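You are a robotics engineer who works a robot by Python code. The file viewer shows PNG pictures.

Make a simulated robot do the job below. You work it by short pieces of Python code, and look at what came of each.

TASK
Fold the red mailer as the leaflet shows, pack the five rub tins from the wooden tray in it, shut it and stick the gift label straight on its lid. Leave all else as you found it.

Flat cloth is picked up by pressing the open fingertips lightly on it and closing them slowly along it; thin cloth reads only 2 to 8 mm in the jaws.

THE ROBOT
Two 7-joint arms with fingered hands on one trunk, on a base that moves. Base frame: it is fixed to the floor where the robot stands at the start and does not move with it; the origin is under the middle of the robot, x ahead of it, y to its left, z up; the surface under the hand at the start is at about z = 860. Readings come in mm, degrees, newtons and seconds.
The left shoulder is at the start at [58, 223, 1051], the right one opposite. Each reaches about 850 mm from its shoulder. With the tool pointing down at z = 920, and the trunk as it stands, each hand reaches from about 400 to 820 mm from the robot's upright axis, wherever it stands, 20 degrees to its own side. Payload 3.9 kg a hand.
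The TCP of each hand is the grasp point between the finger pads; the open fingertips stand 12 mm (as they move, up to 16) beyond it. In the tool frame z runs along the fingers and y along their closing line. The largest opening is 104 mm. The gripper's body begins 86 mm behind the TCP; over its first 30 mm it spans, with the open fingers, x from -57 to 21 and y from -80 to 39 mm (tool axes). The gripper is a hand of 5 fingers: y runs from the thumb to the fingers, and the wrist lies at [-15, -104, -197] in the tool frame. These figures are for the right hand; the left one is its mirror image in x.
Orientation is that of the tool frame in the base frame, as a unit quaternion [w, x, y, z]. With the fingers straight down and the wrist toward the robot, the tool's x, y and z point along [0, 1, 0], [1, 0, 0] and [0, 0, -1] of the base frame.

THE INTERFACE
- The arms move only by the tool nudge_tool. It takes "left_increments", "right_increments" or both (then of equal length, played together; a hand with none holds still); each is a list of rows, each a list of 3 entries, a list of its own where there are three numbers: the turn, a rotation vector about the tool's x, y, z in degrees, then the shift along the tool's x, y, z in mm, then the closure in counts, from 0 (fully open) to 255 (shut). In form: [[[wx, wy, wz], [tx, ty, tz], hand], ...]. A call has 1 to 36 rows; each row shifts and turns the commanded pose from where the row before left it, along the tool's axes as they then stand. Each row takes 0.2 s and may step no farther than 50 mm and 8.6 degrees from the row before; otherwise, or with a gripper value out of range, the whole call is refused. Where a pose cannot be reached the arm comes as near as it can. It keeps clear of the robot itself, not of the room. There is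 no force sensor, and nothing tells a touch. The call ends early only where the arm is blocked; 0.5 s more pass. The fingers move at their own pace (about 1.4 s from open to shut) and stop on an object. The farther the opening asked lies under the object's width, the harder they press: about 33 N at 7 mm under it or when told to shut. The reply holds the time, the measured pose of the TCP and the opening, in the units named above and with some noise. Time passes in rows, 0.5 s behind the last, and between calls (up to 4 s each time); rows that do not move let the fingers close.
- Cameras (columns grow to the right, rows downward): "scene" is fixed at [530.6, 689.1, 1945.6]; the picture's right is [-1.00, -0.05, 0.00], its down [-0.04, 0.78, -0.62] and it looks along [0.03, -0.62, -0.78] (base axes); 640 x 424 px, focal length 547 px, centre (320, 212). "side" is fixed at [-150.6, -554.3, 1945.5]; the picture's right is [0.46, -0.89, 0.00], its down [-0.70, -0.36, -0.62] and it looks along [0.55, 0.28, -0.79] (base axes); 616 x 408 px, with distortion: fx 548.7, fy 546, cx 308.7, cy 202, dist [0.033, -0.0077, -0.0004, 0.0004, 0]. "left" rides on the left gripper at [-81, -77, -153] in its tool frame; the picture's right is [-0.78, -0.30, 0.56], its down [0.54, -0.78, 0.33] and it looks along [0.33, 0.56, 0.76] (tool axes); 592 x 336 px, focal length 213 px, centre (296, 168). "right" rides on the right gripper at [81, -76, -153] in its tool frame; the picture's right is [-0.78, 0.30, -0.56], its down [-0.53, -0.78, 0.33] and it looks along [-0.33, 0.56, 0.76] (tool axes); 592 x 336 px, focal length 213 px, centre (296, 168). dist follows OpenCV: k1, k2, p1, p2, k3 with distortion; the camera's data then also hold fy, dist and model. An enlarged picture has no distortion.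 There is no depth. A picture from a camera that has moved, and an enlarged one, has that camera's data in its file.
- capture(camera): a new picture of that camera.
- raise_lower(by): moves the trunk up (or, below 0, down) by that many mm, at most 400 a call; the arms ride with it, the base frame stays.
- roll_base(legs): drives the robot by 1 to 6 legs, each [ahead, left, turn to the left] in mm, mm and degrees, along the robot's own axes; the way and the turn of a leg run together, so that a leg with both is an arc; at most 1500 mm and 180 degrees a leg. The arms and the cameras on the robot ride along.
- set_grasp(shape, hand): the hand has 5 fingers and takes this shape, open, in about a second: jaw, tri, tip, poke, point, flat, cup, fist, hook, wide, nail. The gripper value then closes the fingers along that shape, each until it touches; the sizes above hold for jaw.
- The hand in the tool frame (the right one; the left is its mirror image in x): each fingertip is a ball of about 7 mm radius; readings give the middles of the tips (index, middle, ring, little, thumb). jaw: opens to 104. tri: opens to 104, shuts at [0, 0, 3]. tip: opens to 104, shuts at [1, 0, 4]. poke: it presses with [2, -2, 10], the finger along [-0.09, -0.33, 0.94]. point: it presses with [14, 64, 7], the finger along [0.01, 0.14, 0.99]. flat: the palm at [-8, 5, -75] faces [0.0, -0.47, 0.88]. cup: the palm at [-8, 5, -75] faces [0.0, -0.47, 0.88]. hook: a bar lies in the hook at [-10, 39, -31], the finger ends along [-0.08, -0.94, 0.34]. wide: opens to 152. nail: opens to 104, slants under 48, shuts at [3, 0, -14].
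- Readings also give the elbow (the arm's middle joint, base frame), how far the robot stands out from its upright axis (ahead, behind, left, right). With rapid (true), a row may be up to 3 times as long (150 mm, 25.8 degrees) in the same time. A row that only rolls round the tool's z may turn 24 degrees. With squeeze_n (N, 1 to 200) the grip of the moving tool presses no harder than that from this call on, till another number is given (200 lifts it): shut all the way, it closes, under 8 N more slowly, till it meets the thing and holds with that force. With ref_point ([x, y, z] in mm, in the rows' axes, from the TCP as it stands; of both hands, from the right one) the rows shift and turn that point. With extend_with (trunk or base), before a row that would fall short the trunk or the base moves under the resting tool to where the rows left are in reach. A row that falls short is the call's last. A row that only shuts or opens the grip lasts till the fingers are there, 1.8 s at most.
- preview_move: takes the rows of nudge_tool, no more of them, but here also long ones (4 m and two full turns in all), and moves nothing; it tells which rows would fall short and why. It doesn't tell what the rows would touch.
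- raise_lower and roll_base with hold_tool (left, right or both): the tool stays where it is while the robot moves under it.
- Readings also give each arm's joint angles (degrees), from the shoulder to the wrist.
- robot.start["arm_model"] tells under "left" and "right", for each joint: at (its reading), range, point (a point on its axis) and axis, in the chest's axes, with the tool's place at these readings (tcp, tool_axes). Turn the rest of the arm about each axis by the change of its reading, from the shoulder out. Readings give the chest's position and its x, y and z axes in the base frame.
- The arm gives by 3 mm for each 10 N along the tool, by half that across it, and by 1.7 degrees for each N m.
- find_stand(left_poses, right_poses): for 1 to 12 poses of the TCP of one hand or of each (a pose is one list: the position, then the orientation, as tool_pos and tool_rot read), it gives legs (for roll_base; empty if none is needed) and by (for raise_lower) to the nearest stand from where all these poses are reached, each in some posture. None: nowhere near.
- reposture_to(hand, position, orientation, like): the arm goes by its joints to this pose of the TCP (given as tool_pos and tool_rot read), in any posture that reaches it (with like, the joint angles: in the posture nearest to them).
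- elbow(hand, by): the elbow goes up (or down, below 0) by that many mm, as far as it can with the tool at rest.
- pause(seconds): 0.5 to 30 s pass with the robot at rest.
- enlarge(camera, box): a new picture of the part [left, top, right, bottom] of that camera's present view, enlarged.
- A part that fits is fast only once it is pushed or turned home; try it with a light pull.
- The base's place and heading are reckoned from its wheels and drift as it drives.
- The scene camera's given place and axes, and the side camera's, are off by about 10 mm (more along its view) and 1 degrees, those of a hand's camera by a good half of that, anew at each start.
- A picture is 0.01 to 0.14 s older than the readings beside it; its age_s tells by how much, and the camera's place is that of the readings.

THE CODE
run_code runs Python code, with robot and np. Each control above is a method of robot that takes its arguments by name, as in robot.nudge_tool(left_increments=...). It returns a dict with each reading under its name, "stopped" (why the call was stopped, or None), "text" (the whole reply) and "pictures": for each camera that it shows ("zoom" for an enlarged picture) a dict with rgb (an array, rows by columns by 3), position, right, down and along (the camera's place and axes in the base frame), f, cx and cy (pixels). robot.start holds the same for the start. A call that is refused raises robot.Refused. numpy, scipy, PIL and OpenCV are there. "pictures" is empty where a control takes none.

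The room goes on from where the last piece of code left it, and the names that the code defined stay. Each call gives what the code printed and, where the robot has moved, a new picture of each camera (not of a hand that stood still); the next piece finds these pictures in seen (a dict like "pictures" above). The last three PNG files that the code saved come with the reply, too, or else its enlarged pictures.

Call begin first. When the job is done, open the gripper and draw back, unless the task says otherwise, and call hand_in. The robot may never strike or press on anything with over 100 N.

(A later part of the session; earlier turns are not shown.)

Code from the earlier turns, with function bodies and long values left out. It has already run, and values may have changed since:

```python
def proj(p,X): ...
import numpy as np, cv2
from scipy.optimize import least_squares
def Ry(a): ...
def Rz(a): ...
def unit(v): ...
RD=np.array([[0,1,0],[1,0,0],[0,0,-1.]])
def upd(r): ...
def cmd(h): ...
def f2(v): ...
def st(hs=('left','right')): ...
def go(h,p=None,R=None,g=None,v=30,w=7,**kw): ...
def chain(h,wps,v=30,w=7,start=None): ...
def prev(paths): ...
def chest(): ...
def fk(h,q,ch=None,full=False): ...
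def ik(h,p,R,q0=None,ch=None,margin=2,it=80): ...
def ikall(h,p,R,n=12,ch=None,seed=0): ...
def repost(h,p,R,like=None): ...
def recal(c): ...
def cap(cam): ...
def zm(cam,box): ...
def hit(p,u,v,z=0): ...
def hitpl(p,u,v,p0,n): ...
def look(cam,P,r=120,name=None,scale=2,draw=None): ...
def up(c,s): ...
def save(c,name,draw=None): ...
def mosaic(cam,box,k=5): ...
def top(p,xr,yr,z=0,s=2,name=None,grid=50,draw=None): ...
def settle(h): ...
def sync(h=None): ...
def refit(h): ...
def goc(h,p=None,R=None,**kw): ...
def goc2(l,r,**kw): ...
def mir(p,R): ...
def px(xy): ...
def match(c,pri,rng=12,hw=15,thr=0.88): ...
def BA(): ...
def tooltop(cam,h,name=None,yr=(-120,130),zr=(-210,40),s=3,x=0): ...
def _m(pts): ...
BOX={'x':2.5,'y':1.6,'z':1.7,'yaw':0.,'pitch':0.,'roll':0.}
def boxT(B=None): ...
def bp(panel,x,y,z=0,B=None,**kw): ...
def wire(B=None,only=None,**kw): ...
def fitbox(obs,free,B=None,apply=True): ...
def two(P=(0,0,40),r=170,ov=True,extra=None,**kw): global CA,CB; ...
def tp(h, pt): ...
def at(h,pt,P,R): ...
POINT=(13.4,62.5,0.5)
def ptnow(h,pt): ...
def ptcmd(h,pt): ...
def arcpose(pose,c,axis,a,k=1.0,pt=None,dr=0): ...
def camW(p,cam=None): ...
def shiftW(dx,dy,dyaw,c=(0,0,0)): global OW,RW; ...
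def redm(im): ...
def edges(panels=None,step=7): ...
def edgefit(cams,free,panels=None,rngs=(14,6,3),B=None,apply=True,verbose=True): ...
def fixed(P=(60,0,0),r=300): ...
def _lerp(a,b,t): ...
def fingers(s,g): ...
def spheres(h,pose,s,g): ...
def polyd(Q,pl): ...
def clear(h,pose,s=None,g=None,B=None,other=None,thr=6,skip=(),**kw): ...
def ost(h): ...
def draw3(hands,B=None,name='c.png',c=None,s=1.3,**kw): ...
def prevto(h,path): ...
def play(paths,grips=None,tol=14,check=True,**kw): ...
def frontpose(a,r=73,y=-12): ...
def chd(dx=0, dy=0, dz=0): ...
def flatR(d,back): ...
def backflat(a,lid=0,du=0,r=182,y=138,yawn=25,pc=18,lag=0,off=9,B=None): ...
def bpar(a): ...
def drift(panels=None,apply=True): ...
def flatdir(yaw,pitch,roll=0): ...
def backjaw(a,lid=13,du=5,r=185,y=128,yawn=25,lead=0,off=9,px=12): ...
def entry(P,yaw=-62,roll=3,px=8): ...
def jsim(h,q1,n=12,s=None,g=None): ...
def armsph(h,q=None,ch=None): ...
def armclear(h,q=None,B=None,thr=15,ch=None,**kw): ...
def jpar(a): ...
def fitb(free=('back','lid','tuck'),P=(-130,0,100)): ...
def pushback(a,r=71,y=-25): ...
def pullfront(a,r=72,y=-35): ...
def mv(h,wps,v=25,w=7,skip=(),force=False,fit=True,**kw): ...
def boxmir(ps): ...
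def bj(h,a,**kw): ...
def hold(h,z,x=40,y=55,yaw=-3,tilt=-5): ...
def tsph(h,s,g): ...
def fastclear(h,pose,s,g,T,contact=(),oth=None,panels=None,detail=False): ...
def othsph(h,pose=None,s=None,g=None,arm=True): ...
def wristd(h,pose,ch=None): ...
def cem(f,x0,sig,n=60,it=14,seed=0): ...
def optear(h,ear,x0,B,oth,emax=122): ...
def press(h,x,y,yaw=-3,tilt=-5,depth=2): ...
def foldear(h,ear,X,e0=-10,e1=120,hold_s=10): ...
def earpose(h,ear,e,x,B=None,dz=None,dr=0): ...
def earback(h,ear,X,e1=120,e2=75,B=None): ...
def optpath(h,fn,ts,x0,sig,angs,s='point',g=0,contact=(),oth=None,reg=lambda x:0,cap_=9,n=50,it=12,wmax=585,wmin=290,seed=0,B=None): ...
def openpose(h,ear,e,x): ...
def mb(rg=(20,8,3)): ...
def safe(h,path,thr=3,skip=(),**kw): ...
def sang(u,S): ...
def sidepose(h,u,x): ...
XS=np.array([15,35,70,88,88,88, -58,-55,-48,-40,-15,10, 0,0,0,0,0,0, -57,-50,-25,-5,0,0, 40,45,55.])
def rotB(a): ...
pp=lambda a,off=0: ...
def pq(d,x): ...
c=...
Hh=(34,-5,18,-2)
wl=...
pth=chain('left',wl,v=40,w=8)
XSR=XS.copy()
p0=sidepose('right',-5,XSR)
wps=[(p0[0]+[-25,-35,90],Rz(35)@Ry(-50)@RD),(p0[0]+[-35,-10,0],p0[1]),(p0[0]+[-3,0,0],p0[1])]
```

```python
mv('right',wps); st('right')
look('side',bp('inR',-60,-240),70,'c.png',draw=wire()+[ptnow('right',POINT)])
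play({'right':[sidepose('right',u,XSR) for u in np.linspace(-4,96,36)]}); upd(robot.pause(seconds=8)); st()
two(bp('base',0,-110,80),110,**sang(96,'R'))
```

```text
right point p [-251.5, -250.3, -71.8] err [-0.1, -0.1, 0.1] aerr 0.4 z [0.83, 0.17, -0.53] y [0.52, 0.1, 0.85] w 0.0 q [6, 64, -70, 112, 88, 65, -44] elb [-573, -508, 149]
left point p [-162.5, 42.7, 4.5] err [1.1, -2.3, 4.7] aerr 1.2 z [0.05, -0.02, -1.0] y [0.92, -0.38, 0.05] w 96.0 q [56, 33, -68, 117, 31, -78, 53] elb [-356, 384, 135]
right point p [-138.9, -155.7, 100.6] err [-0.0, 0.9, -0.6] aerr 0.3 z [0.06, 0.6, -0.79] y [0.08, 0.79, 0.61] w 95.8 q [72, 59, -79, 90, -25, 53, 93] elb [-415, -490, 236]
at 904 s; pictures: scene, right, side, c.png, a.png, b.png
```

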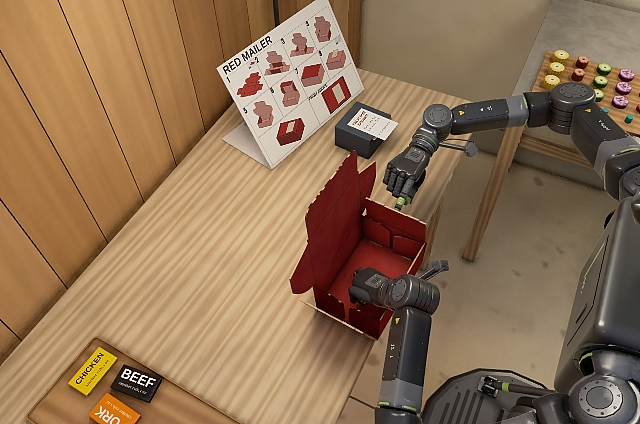

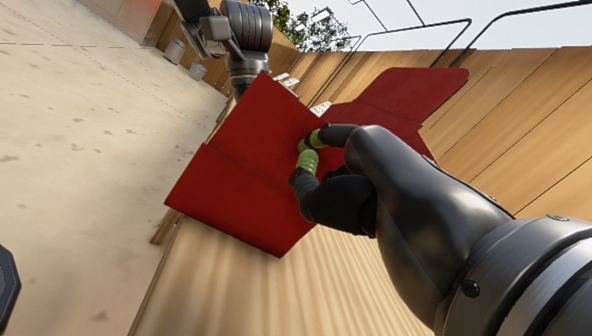

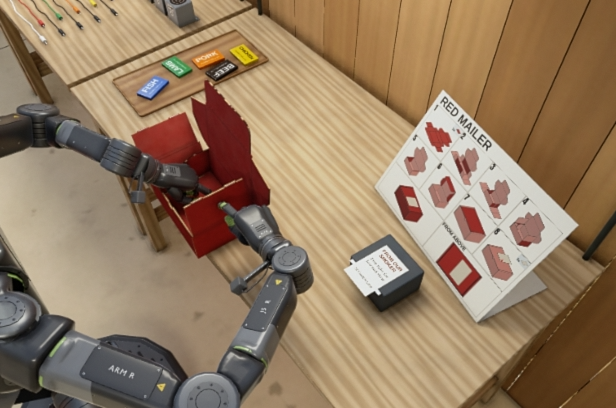

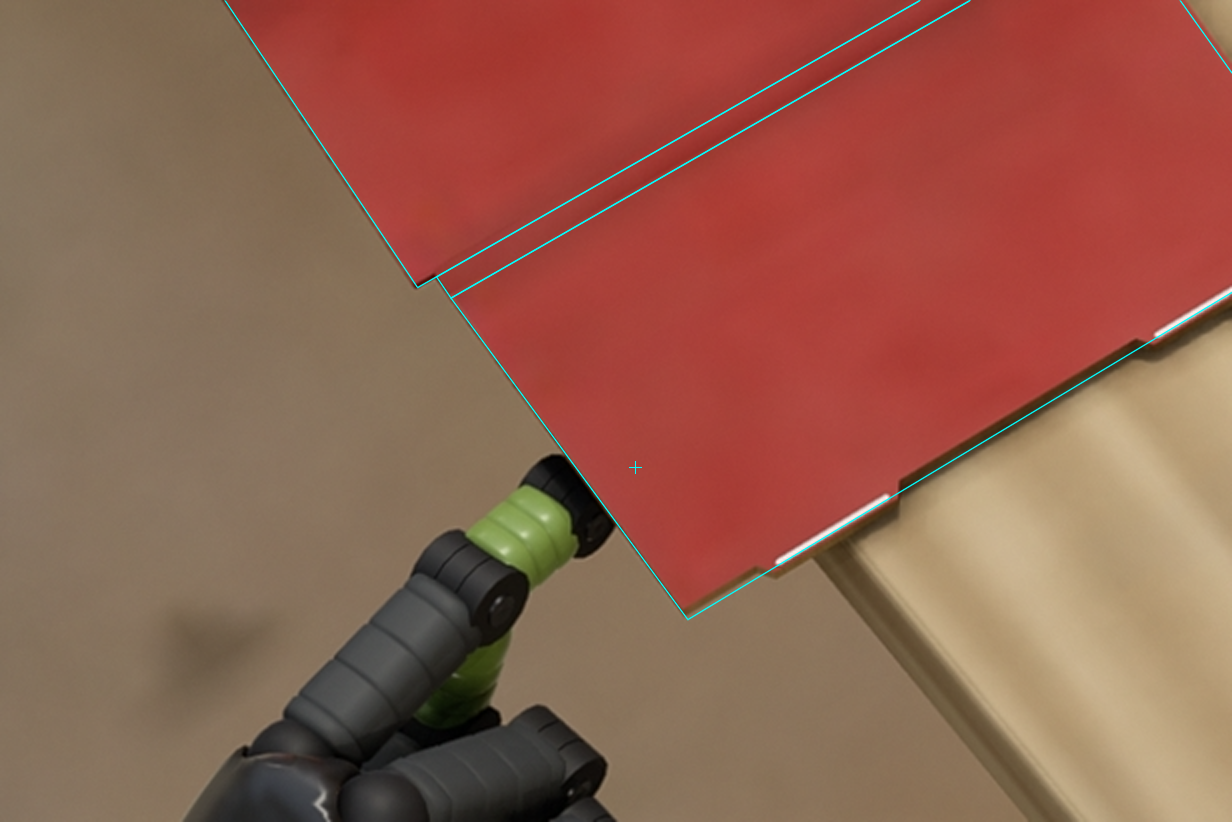

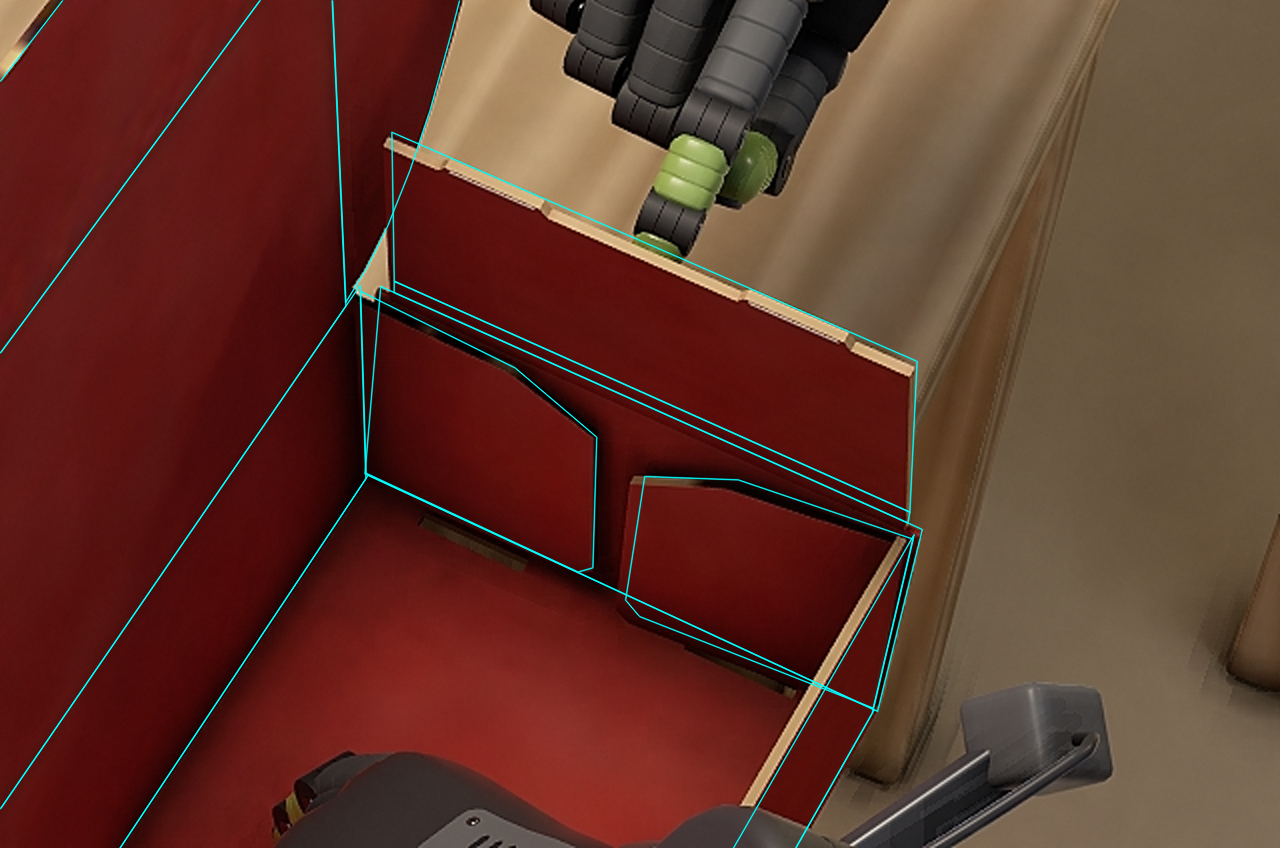

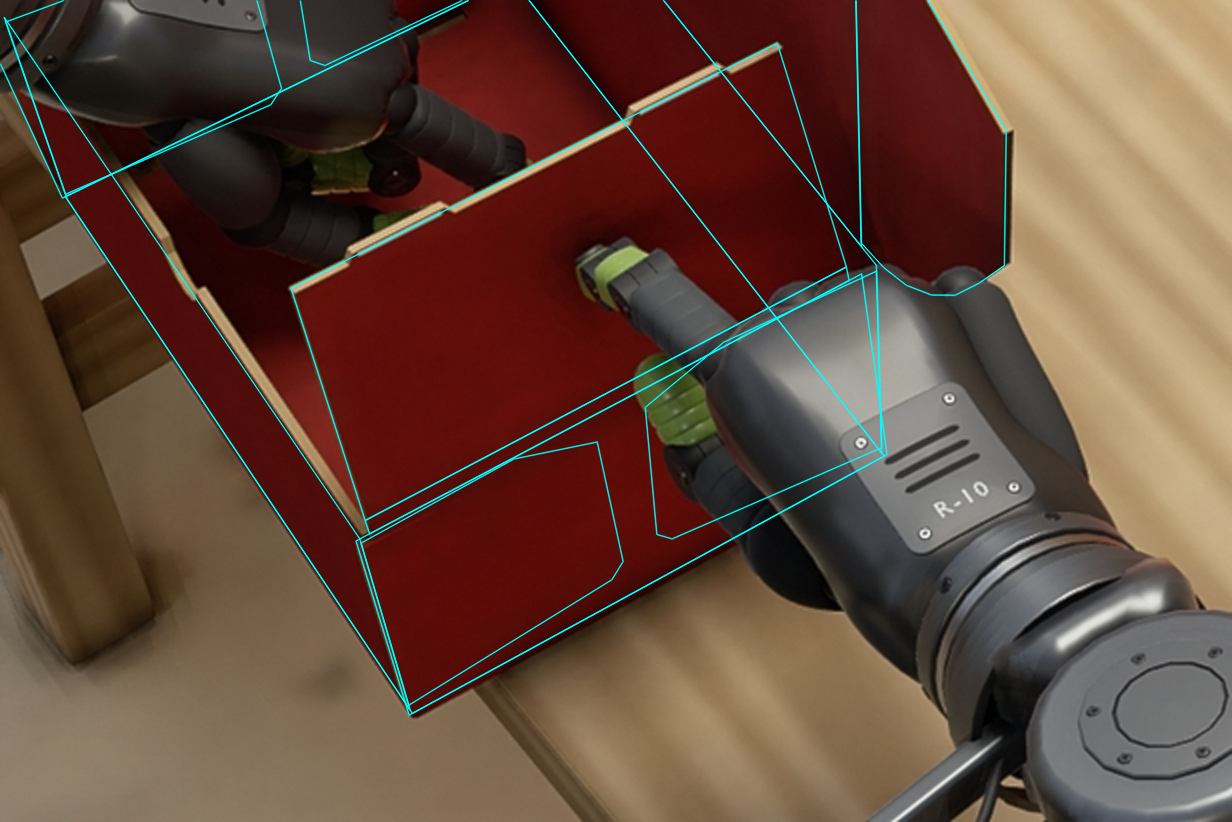

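```python
BOX.update(sang(96,'R'))
P=bp('front',-160,-111)
z1=look('scene',P,30,'a.png'); z2=look('side',P,30,'b.png'); z3=look('left',P,50,'c.png')
```

```text
at 904 s; pictures: a.png, b.png, c.png
```

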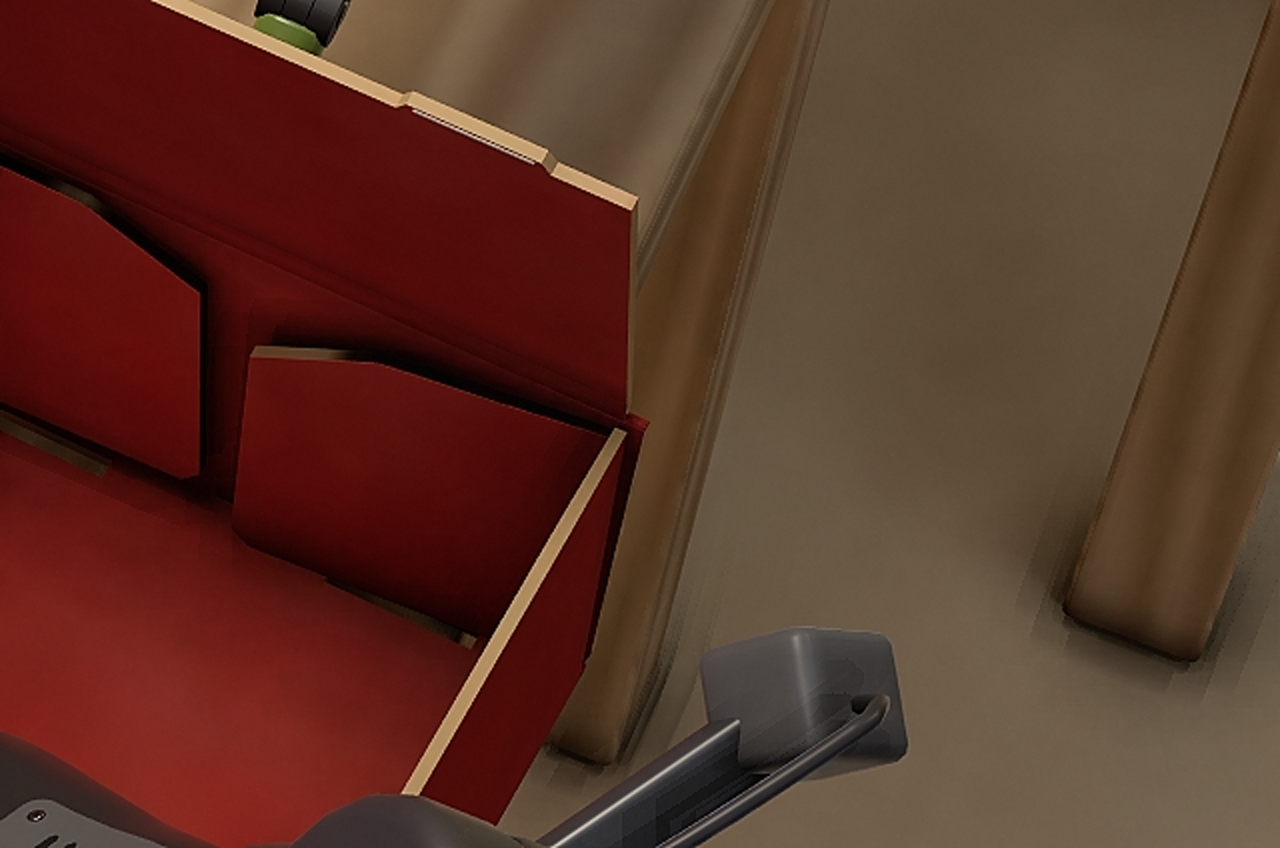

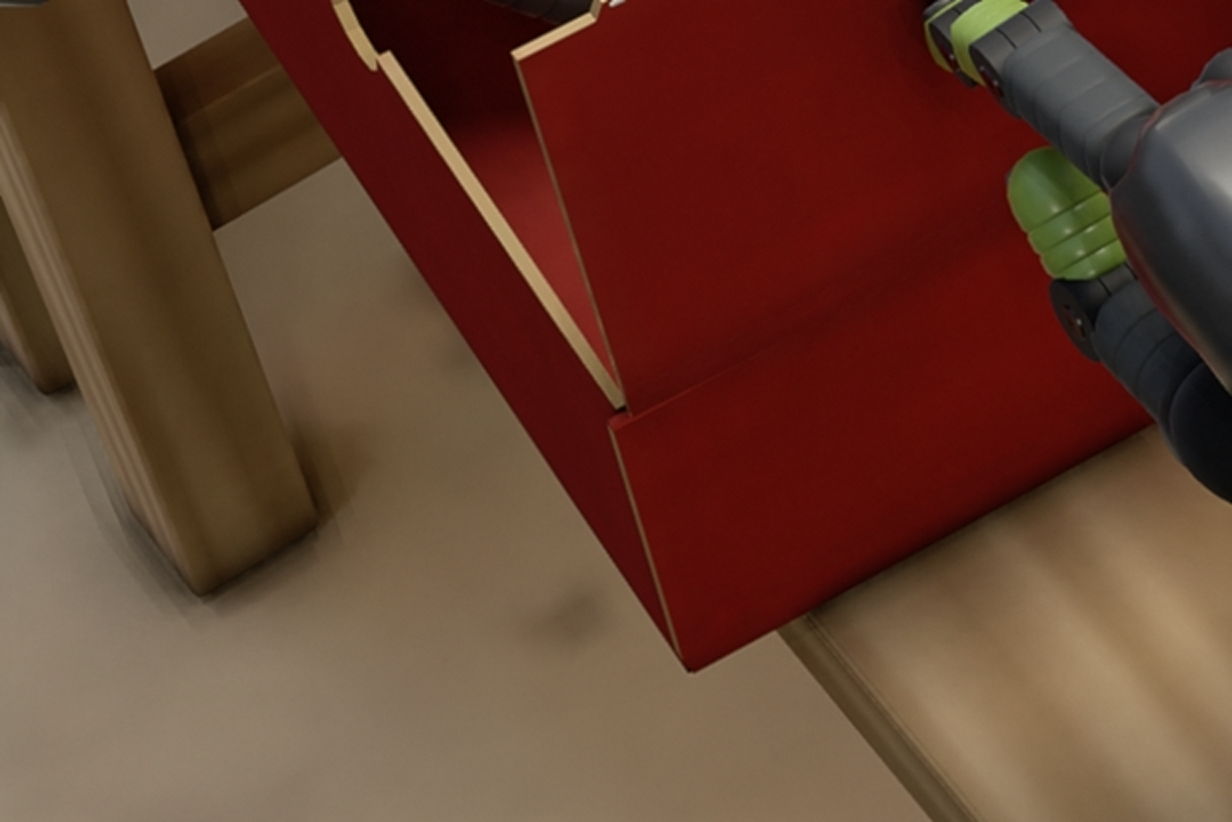

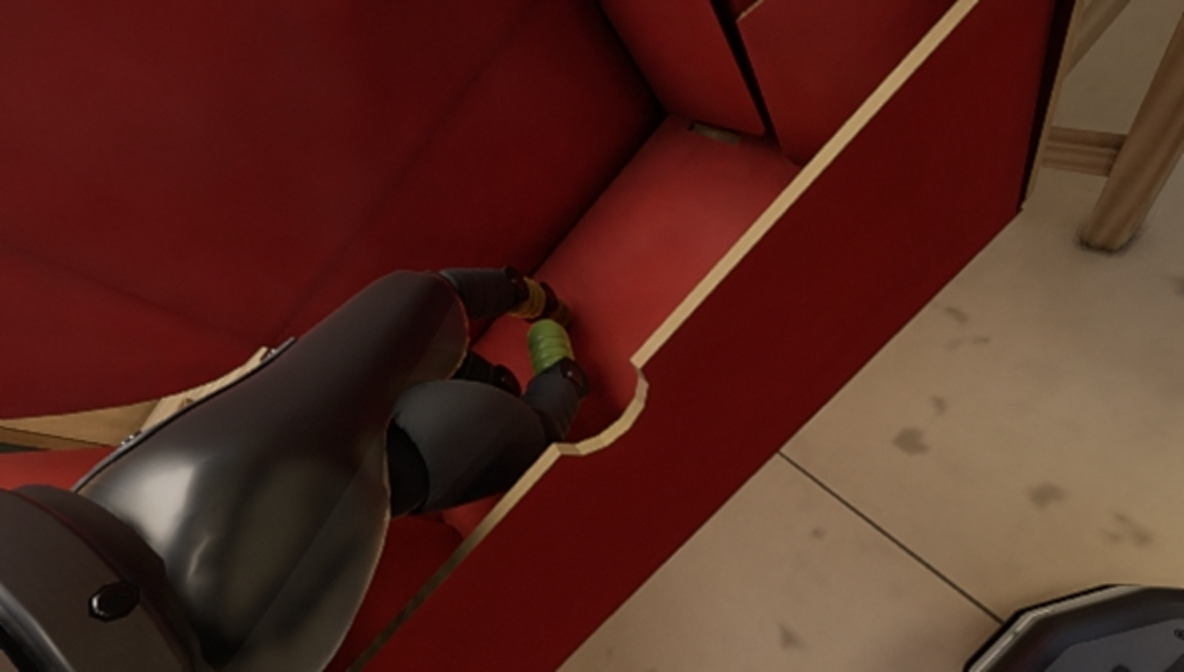

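```python
BOX['front']=92.5
c=cmd('right'); Yv=-Rz(BOX['yaw'])[:,1]
play({'right':chain('right',[(c[0]+Yv*30+[0,0,-3],c[1]),(c[0]+Yv*70+[0,0,-15],c[1]),(c[0]+Yv*90+[0,0,-20],c[1])],v=8)}); refit('right')
BOX.update(outR=65,spR=1,inR=1)
go('left',*hold('left',11,*Hh),v=3); refit('left'); go('left',*hold('left',11,*Hh))
cs=fixed((-140,-20,60),300)
edgefit(cs,['x','y','yaw','back'],panels=['back','tuck','duL','duR','base','front'],rngs=(6,3),apply=False,verbose=2)
for dx in [0,5,10,15,20,25]:
    print(dx,clear('left',hold('left',11,Hh[0]-dx,*Hh[1:]),front=86.7,skip=['base','table'],thr=10))
two((-160,-40,50),140)
```

```text
{'x': -145.32, 'y': 6.78, 'yaw': -4.16, 'back': 85.59} n [118, 155] med res 0.67 {'back': 5, 'base': 34, 'duL': 55, 'duR': 49, 'front': 54, 'tuck': 76}
0 {}
5 {}
10 {}
15 {'front:t1': 5.7}
20 {'front:t1': 0.8}
25 {'front:t1': -4.1, 'front:t2': 5.9}
at 909 s; pictures: scene, right, left, side, a.png, b.png
```

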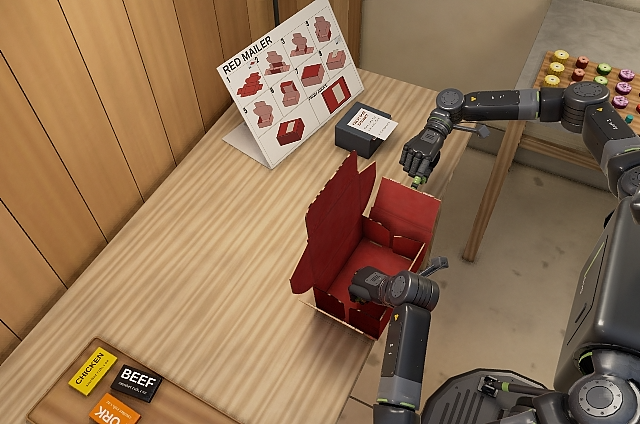

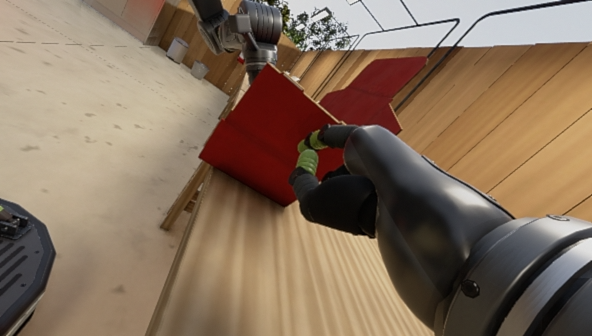

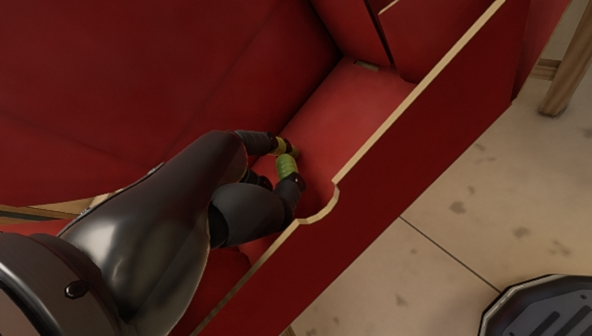

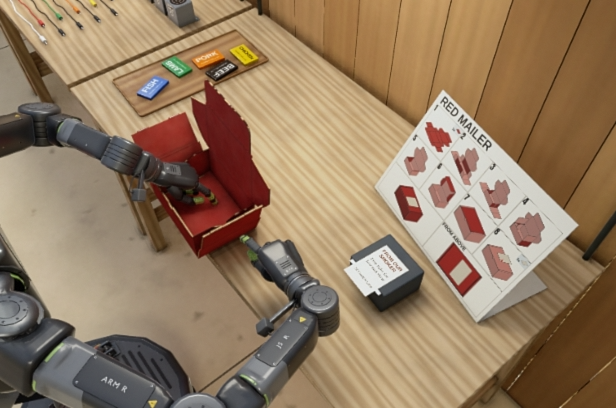

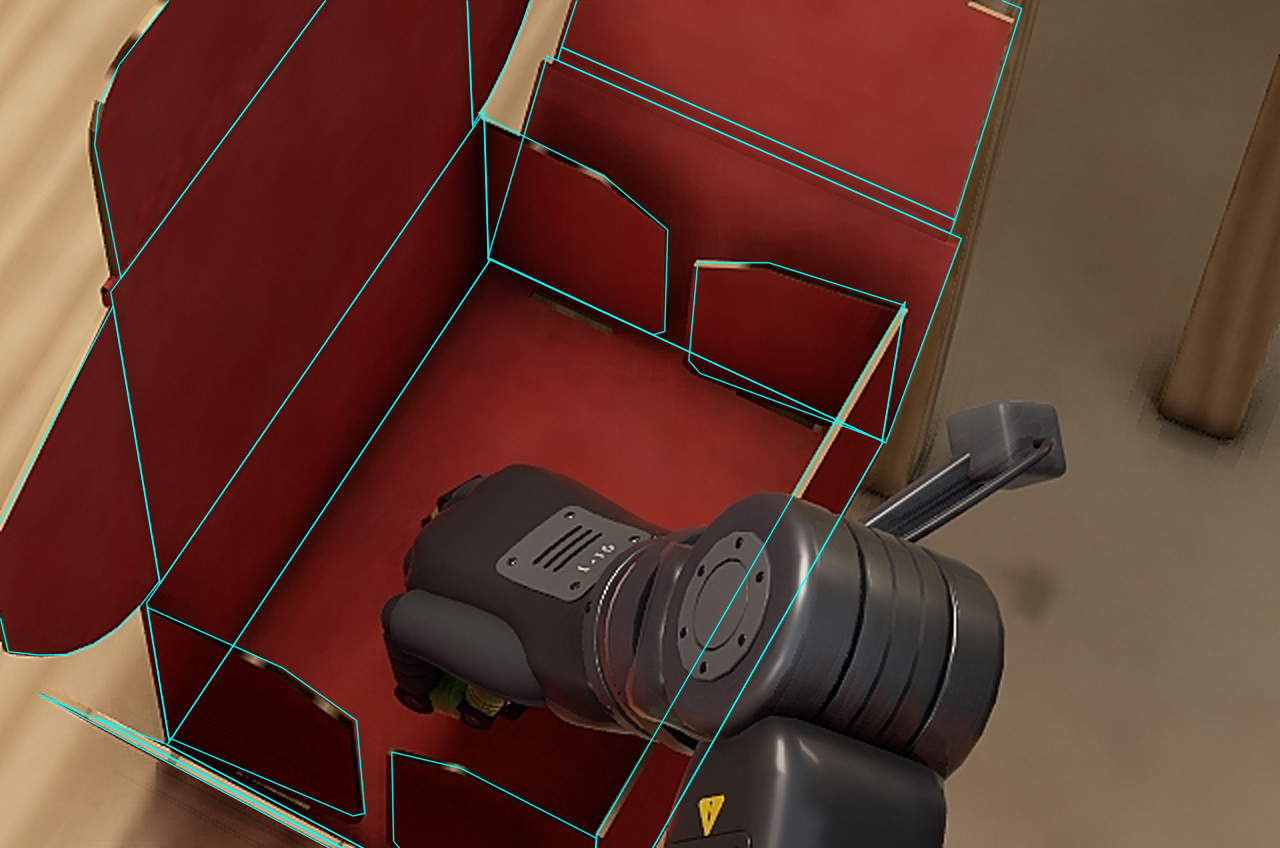

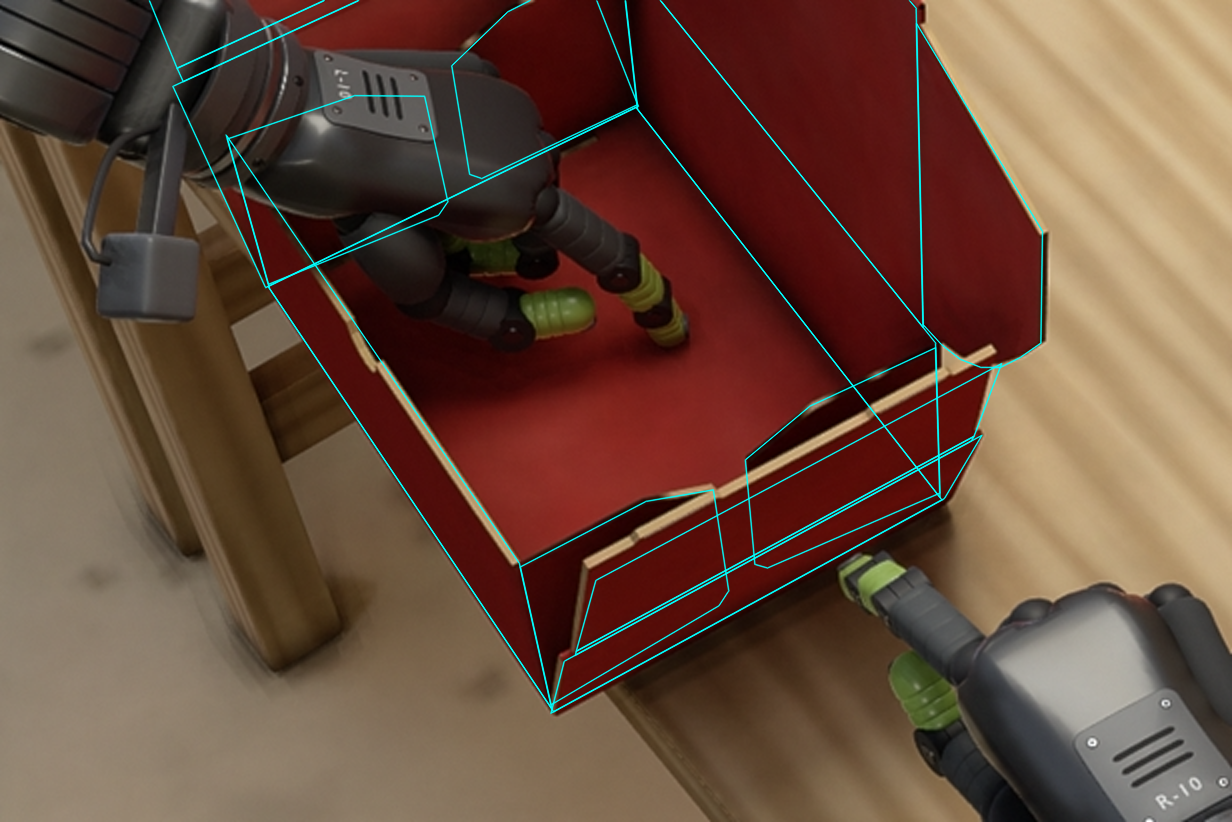

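```python
src='''
def ridge(c,P,T,rg=7):
    """offset (px vector) of the light cut edge near points P with tangents T; returns idx, target uv, normal, px/mm"""
    u=proj(c,P); tt=proj(c,P+T)-u; nn=np.stack([tt[:,1],-tt[:,0]],1); nn/=np.linalg.norm(nn,axis=1)[:,None]; ppm=c['f']/((P-c['position'])@c['along'])
    s=np.arange(-rg-3,rg+3.01,0.2); G=(u[:,None]+nn[:,None]*s[None,:,None]*ppm[:,None,None]-0.5).astype(np.float32)
    I=cv2.remap(np.ascontiguousarray(c['rgb']),G[...,0],G[...,1],cv2.INTER_LINEAR).astype(float); g=I[...,1]; ii=[];tg=[]
    for i in range(len(P)):
        sc=g[i,15:-15]-np.maximum(g[i,:-30],g[i,30:]); j=sc.argmax()
        if sc[j]>35 and I[i,j+15,0]>I[i,j+15,2]*1.2 and I[i,j+15,0]>I[i,j+15,1]:
            w=np.clip(g[i,j+3:j+28]-max(g[i,j],g[i,j+30])-0.3*sc[j],0,None); ii.append(i); tg.append((w*s[j+3:j+28]).sum()/w.sum())
    ii=np.array(ii,int); return ii,u[ii]+nn[ii]*(np.array(tg)*ppm[ii])[:,None],nn[ii],ppm[ii]
def tanfit(cams,segs,free,rg=7,apply=True,B=None):
    B0=dict(B or BOX); E=[(k,np.array(a,float)+(np.array(b,float)-a)*t,unit(np.array(b,float)-a)) for k,a,b in segs for t in np.linspace(0.05,0.95,24)]
    def pts(x,d=0):
        T=boxT(dict(B0,**dict(zip(free,x)))); return np.array([T[k][1]+T[k][0]@np.r_[p+d*t,0] for k,p,t in E])
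    x0=np.array([B0[k] for k in free],float); P=pts(x0); obs=[(c,*ridge(c,P,pts(x0,1)-P,rg)) for c in cams]; obs=[o for o in obs if len(o[1])]
    def res(x):
        P=pts(x); return np.concatenate([((proj(c,P[ii])-t)*n).sum(1)/pp for c,ii,t,n,pp in obs]+[0.01*(x-x0)])
    s=least_squares(res,x0,loss='cauchy',f_scale=1.); out=dict(zip(free,[round(float(v),1) for v in s.x])); print(out,[len(o[1]) for o in obs],'res %.2f'%np.median(np.abs(s.fun[:-len(x0)])))
    if apply: BOX.update(out)
    return out
FT=[('front',(-160,-108),(-160,-20)),('front',(-160,20),(-160,108))]
def mfront(): return tanfit(fixed(bp('base',-76,0,60),160),FT,['front'])
'''
open('lib11.py','a').write(src); exec(src)
BOX.update(x=-145.2,y=6.7,yaw=-4.12)
mfront()
for dx in [12,15,18,21]:
    go('left',*hold('left',11,Hh[0]-dx,*Hh[1:]),v=4); print(dx,end=' '); mfront()
    if BOX['front']<88.3: break
go('left',*hold('left',11,*Hh),v=6); mfront()
cs=fixed((-140,-20,60),300)
edgefit(cs,['x','y','yaw','back'],panels=['back','tuck','duL','duR','base'],rngs=(6,3),apply=False)
two((-160,-40,50),140)
```

```text
{'front': 92.1} [29, 36] res 0.04
12 {'front': 92.1} [28, 27] res 0.04
15 {'front': 90.6} [29, 25] res 0.04
18 {'front': 88.6} [28, 25] res 0.02
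21 {'front': 86.5} [28, 25] res 0.05
{'front': 86.4} [28, 36] res 0.10
{'x': -145.96, 'y': 6.57, 'yaw': -3.95, 'back': 85.6} n [104, 116] med res 0.77
at 914 s; pictures: scene, side, a.png, b.png
```

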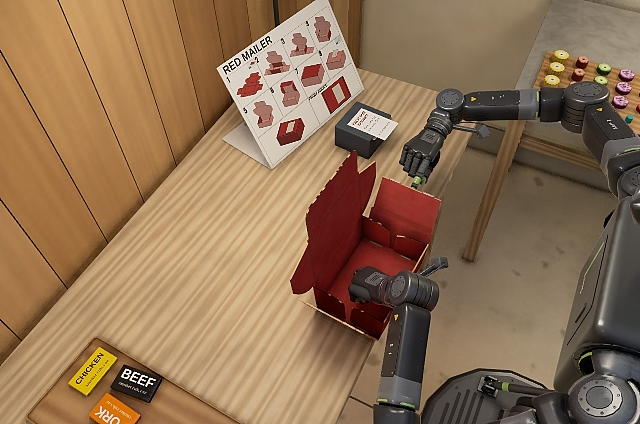

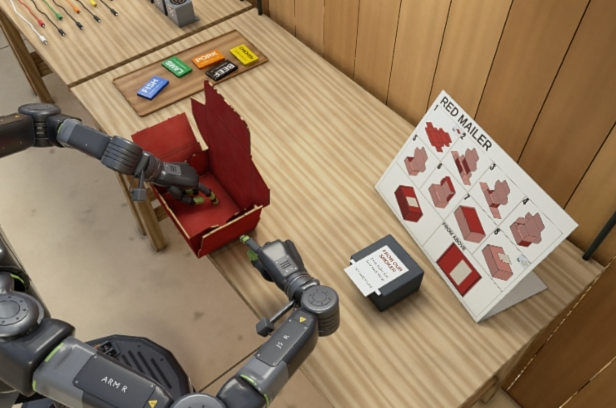

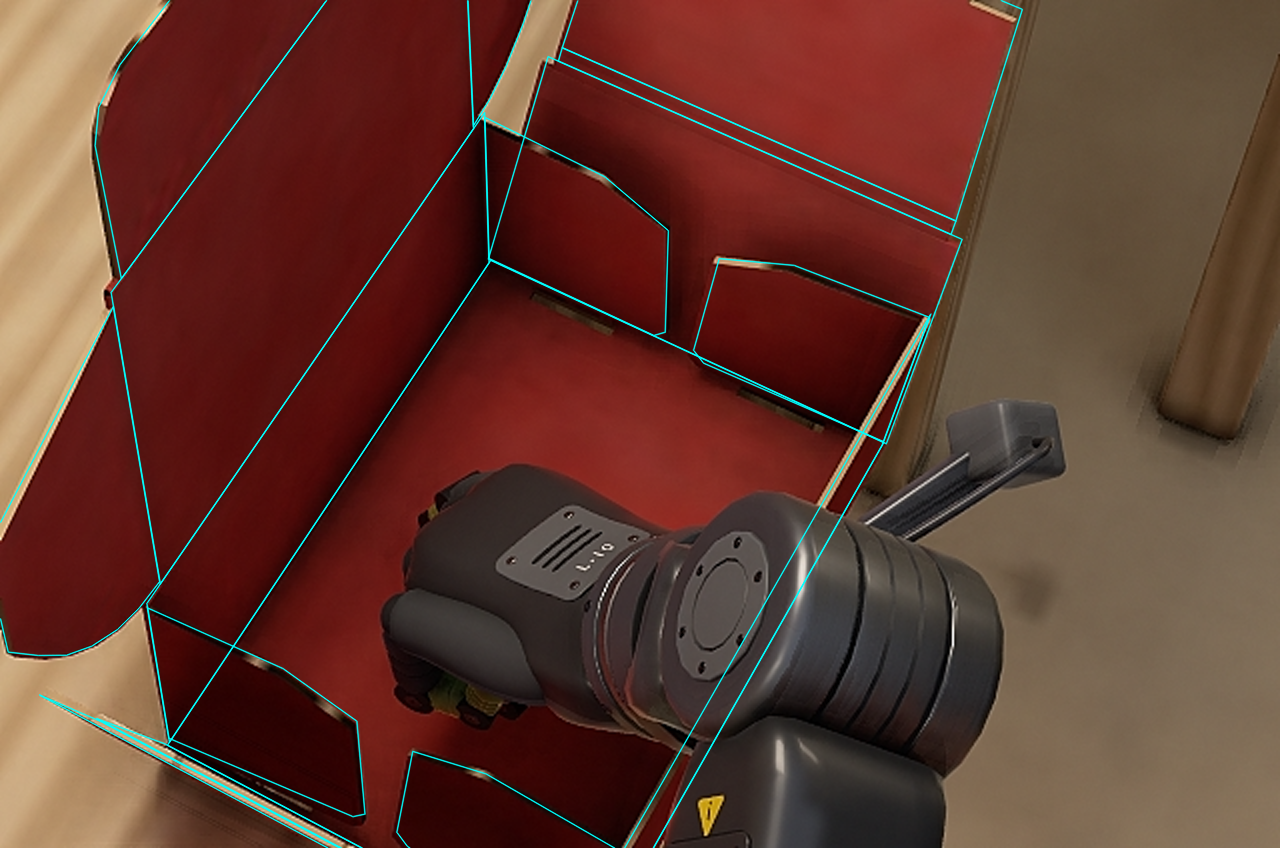

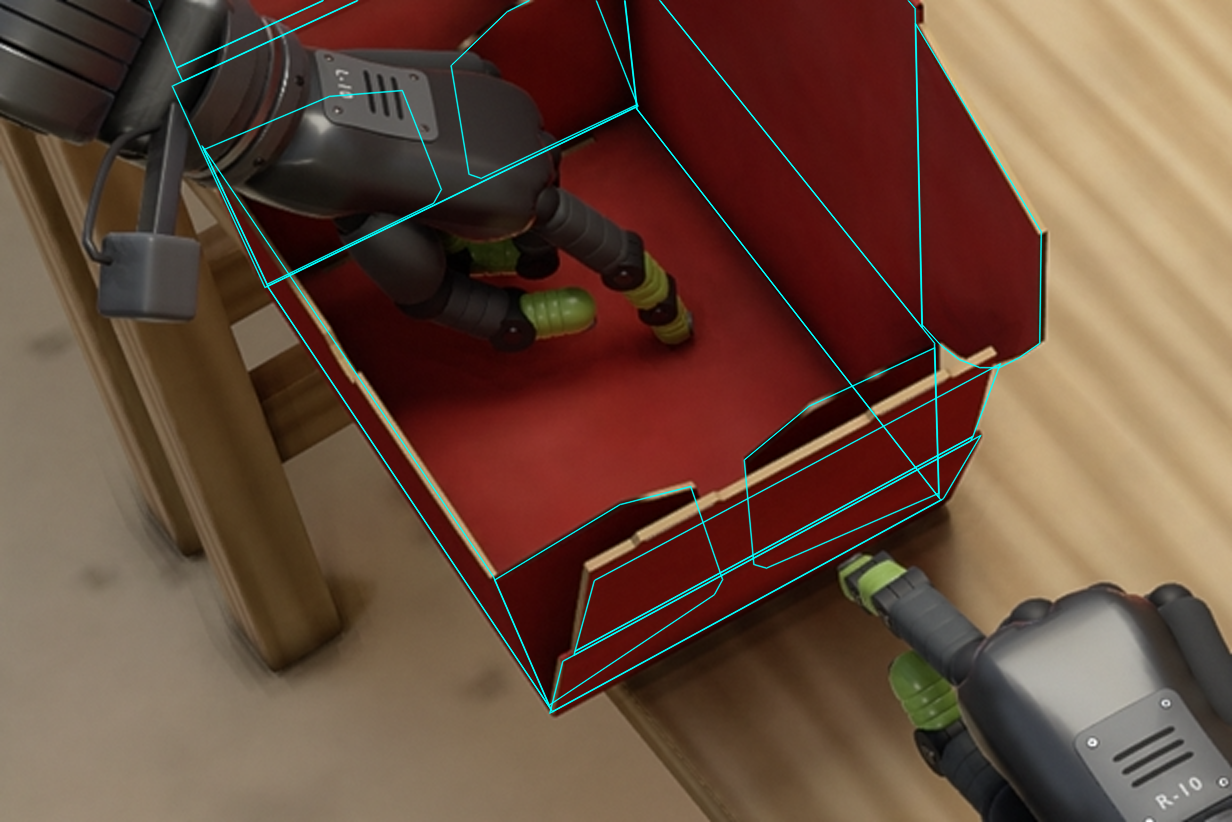

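```python
BOX.update(x=-145.8,y=6.6,yaw=-4.0,front=86.8,outR=66,spR=2,inR=3)
press('left',*Hh,depth=1.5)
p0=sidepose('right',60,XSR)
mv('right',[p0])
play({'right':[sidepose('right',u,XSR) for u in np.linspace(64,150,23)]}); st()
look('side',bp('base',0,-100,80),90,'c.png',draw=wire(**sang(150,'R')))
play({'right':[sidepose('right',u,XSR) for u in np.linspace(154,180,8)]}); st()
two(bp('base',0,-100,80),90,**sang(180,'R'))
```

```text
left point p [-163.3, 43.8, 3.7] err [1.1, -1.2, 3.9] aerr 1.1 z [0.05, -0.02, -1.0] y [0.92, -0.38, 0.05] w 95.7 q [56, 32, -68, 117, 31, -79, 53] elb [-355, 386, 134]
right point p [-127.3, -125.7, 108.9] err [1.4, 1.1, -0.2] aerr 0.3 z [0.02, 0.26, -0.97] y [0.1, 0.96, 0.26] w 0.0 q [93, 51, -95, 93, -47, 51, 120] elb [-367, -464, 298]
left point p [-163.2, 44.1, 3.8] err [1.2, -0.9, 4.0] aerr 1.1 z [0.05, -0.02, -1.0] y [0.92, -0.38, 0.05] w 0.1 q [56, 32, -68, 117, 31, -79, 52] elb [-355, 386, 134]
right point p [-123.8, -113.5, 98.2] err [1.7, 0.4, 0.2] aerr 0.5 z [-0.0, 0.05, -1.0] y [0.1, 0.99, 0.05] w 95.7 q [100, 44, -101, 92, -56, 54, 132] elb [-339, -436, 325]
at 924 s; pictures: scene, right, left, side, c.png, a.png, b.png
```

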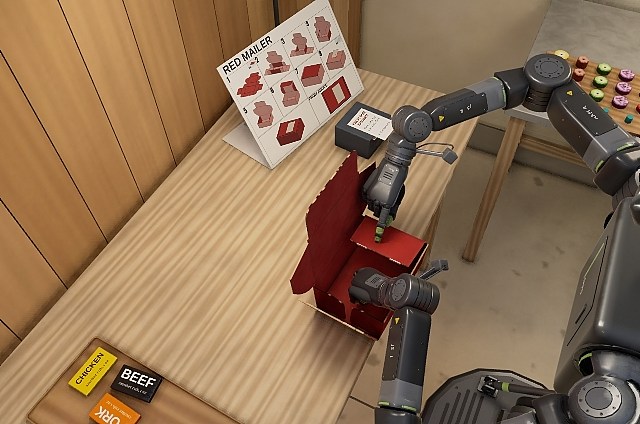

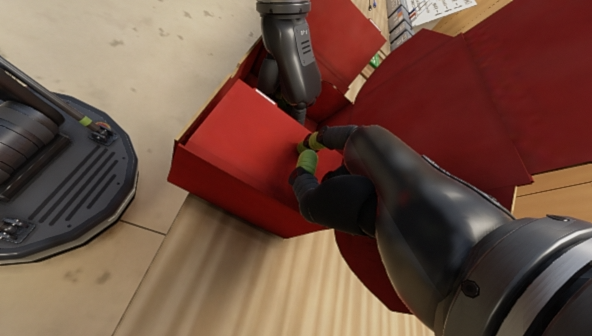

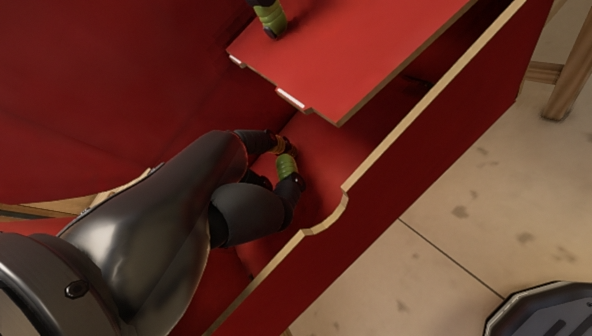

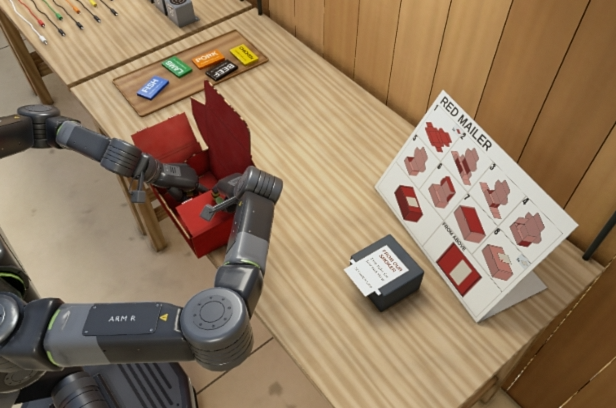

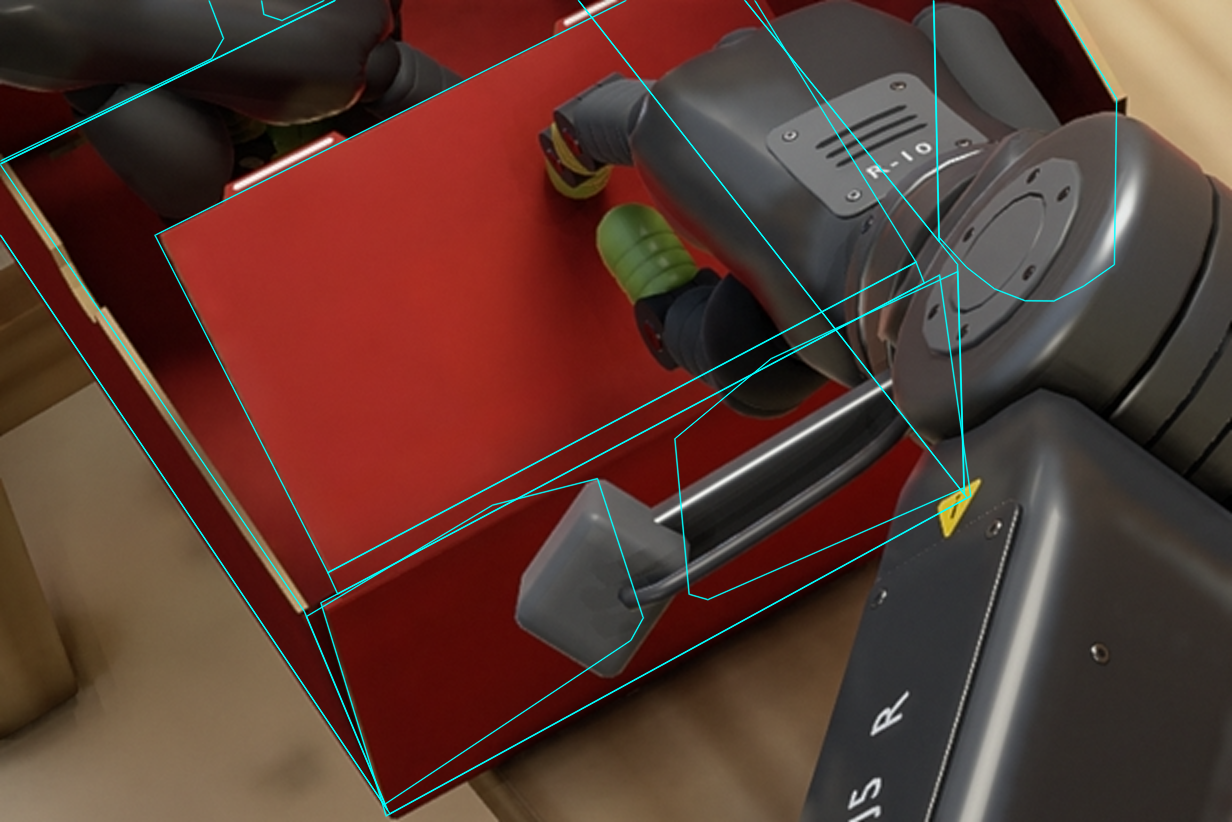

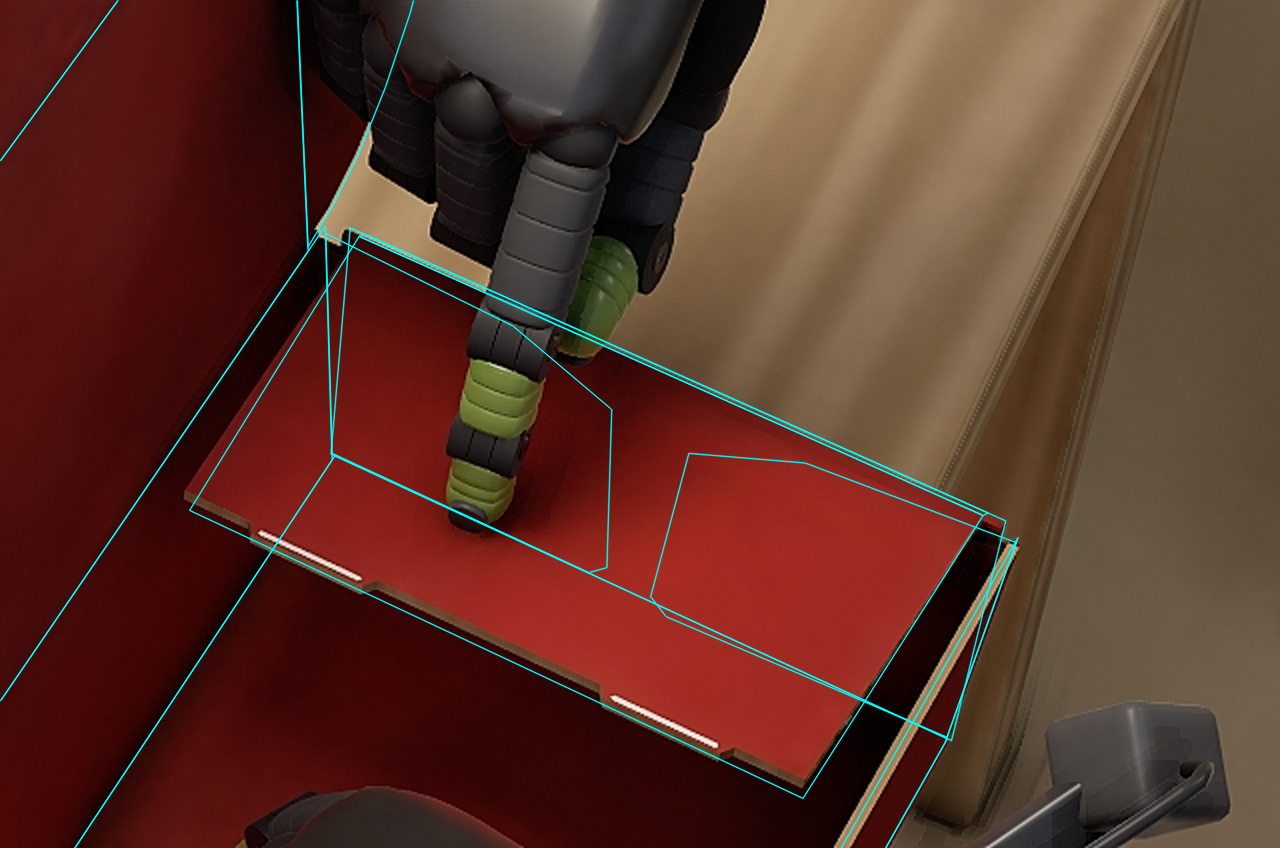

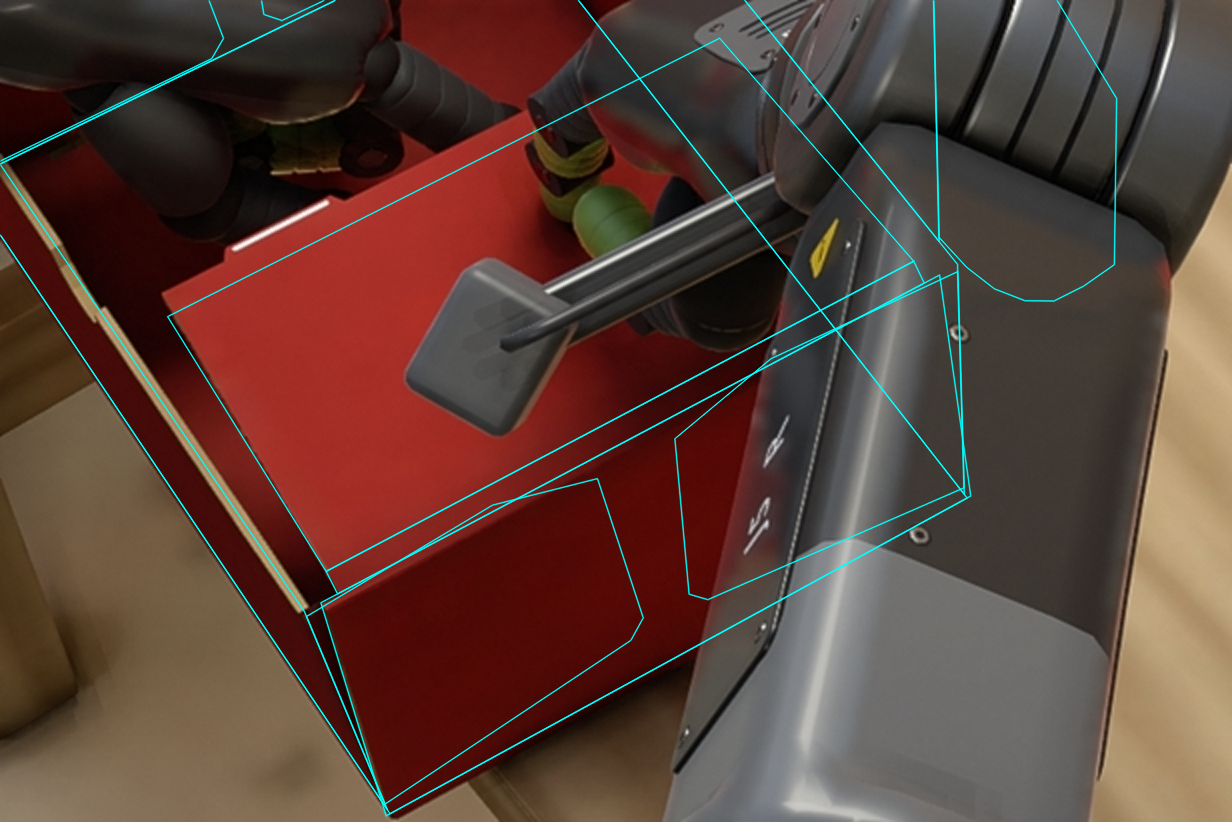

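```python
print(clear('right',cmd('right'),thr=12,**sang(180,'R')))
XSR[22]=15; XSR[23]=8
play({'right':[sidepose('right',u,XSR) for u in np.linspace(183,210,10)]}); st()
two(bp('base',0,-100,80),90,**sang(210,'R'))
```

```text
{'duR:l1': 6.3, 'duR:l2': 6.8, 'duR:l3': 11.9, 'duR:palm': 4.6, 'inR:i2': 11.9, 'inR:i3': 0.5, 'lid:l1': 6.3, 'lid:l2': 6.8, 'lid:palm': 4.6}
left point p [-163.2, 43.9, 3.4] err [1.2, -1.2, 3.6] aerr 1.0 z [0.05, -0.02, -1.0] y [0.92, -0.38, 0.05] w 95.9 q [56, 32, -68, 117, 31, -79, 52] elb [-355, 386, 134]
right point p [-132.5, -111.9, 80.7] err [2.3, -0.3, -0.9] aerr 0.2 z [-0.02, -0.17, -0.99] y [0.1, 0.98, -0.17] w 0.5 q [104, 37, -108, 92, -65, 57, 142] elb [-320, -407, 348]
at 927 s; pictures: scene, right, left, side, a.png, b.png
```

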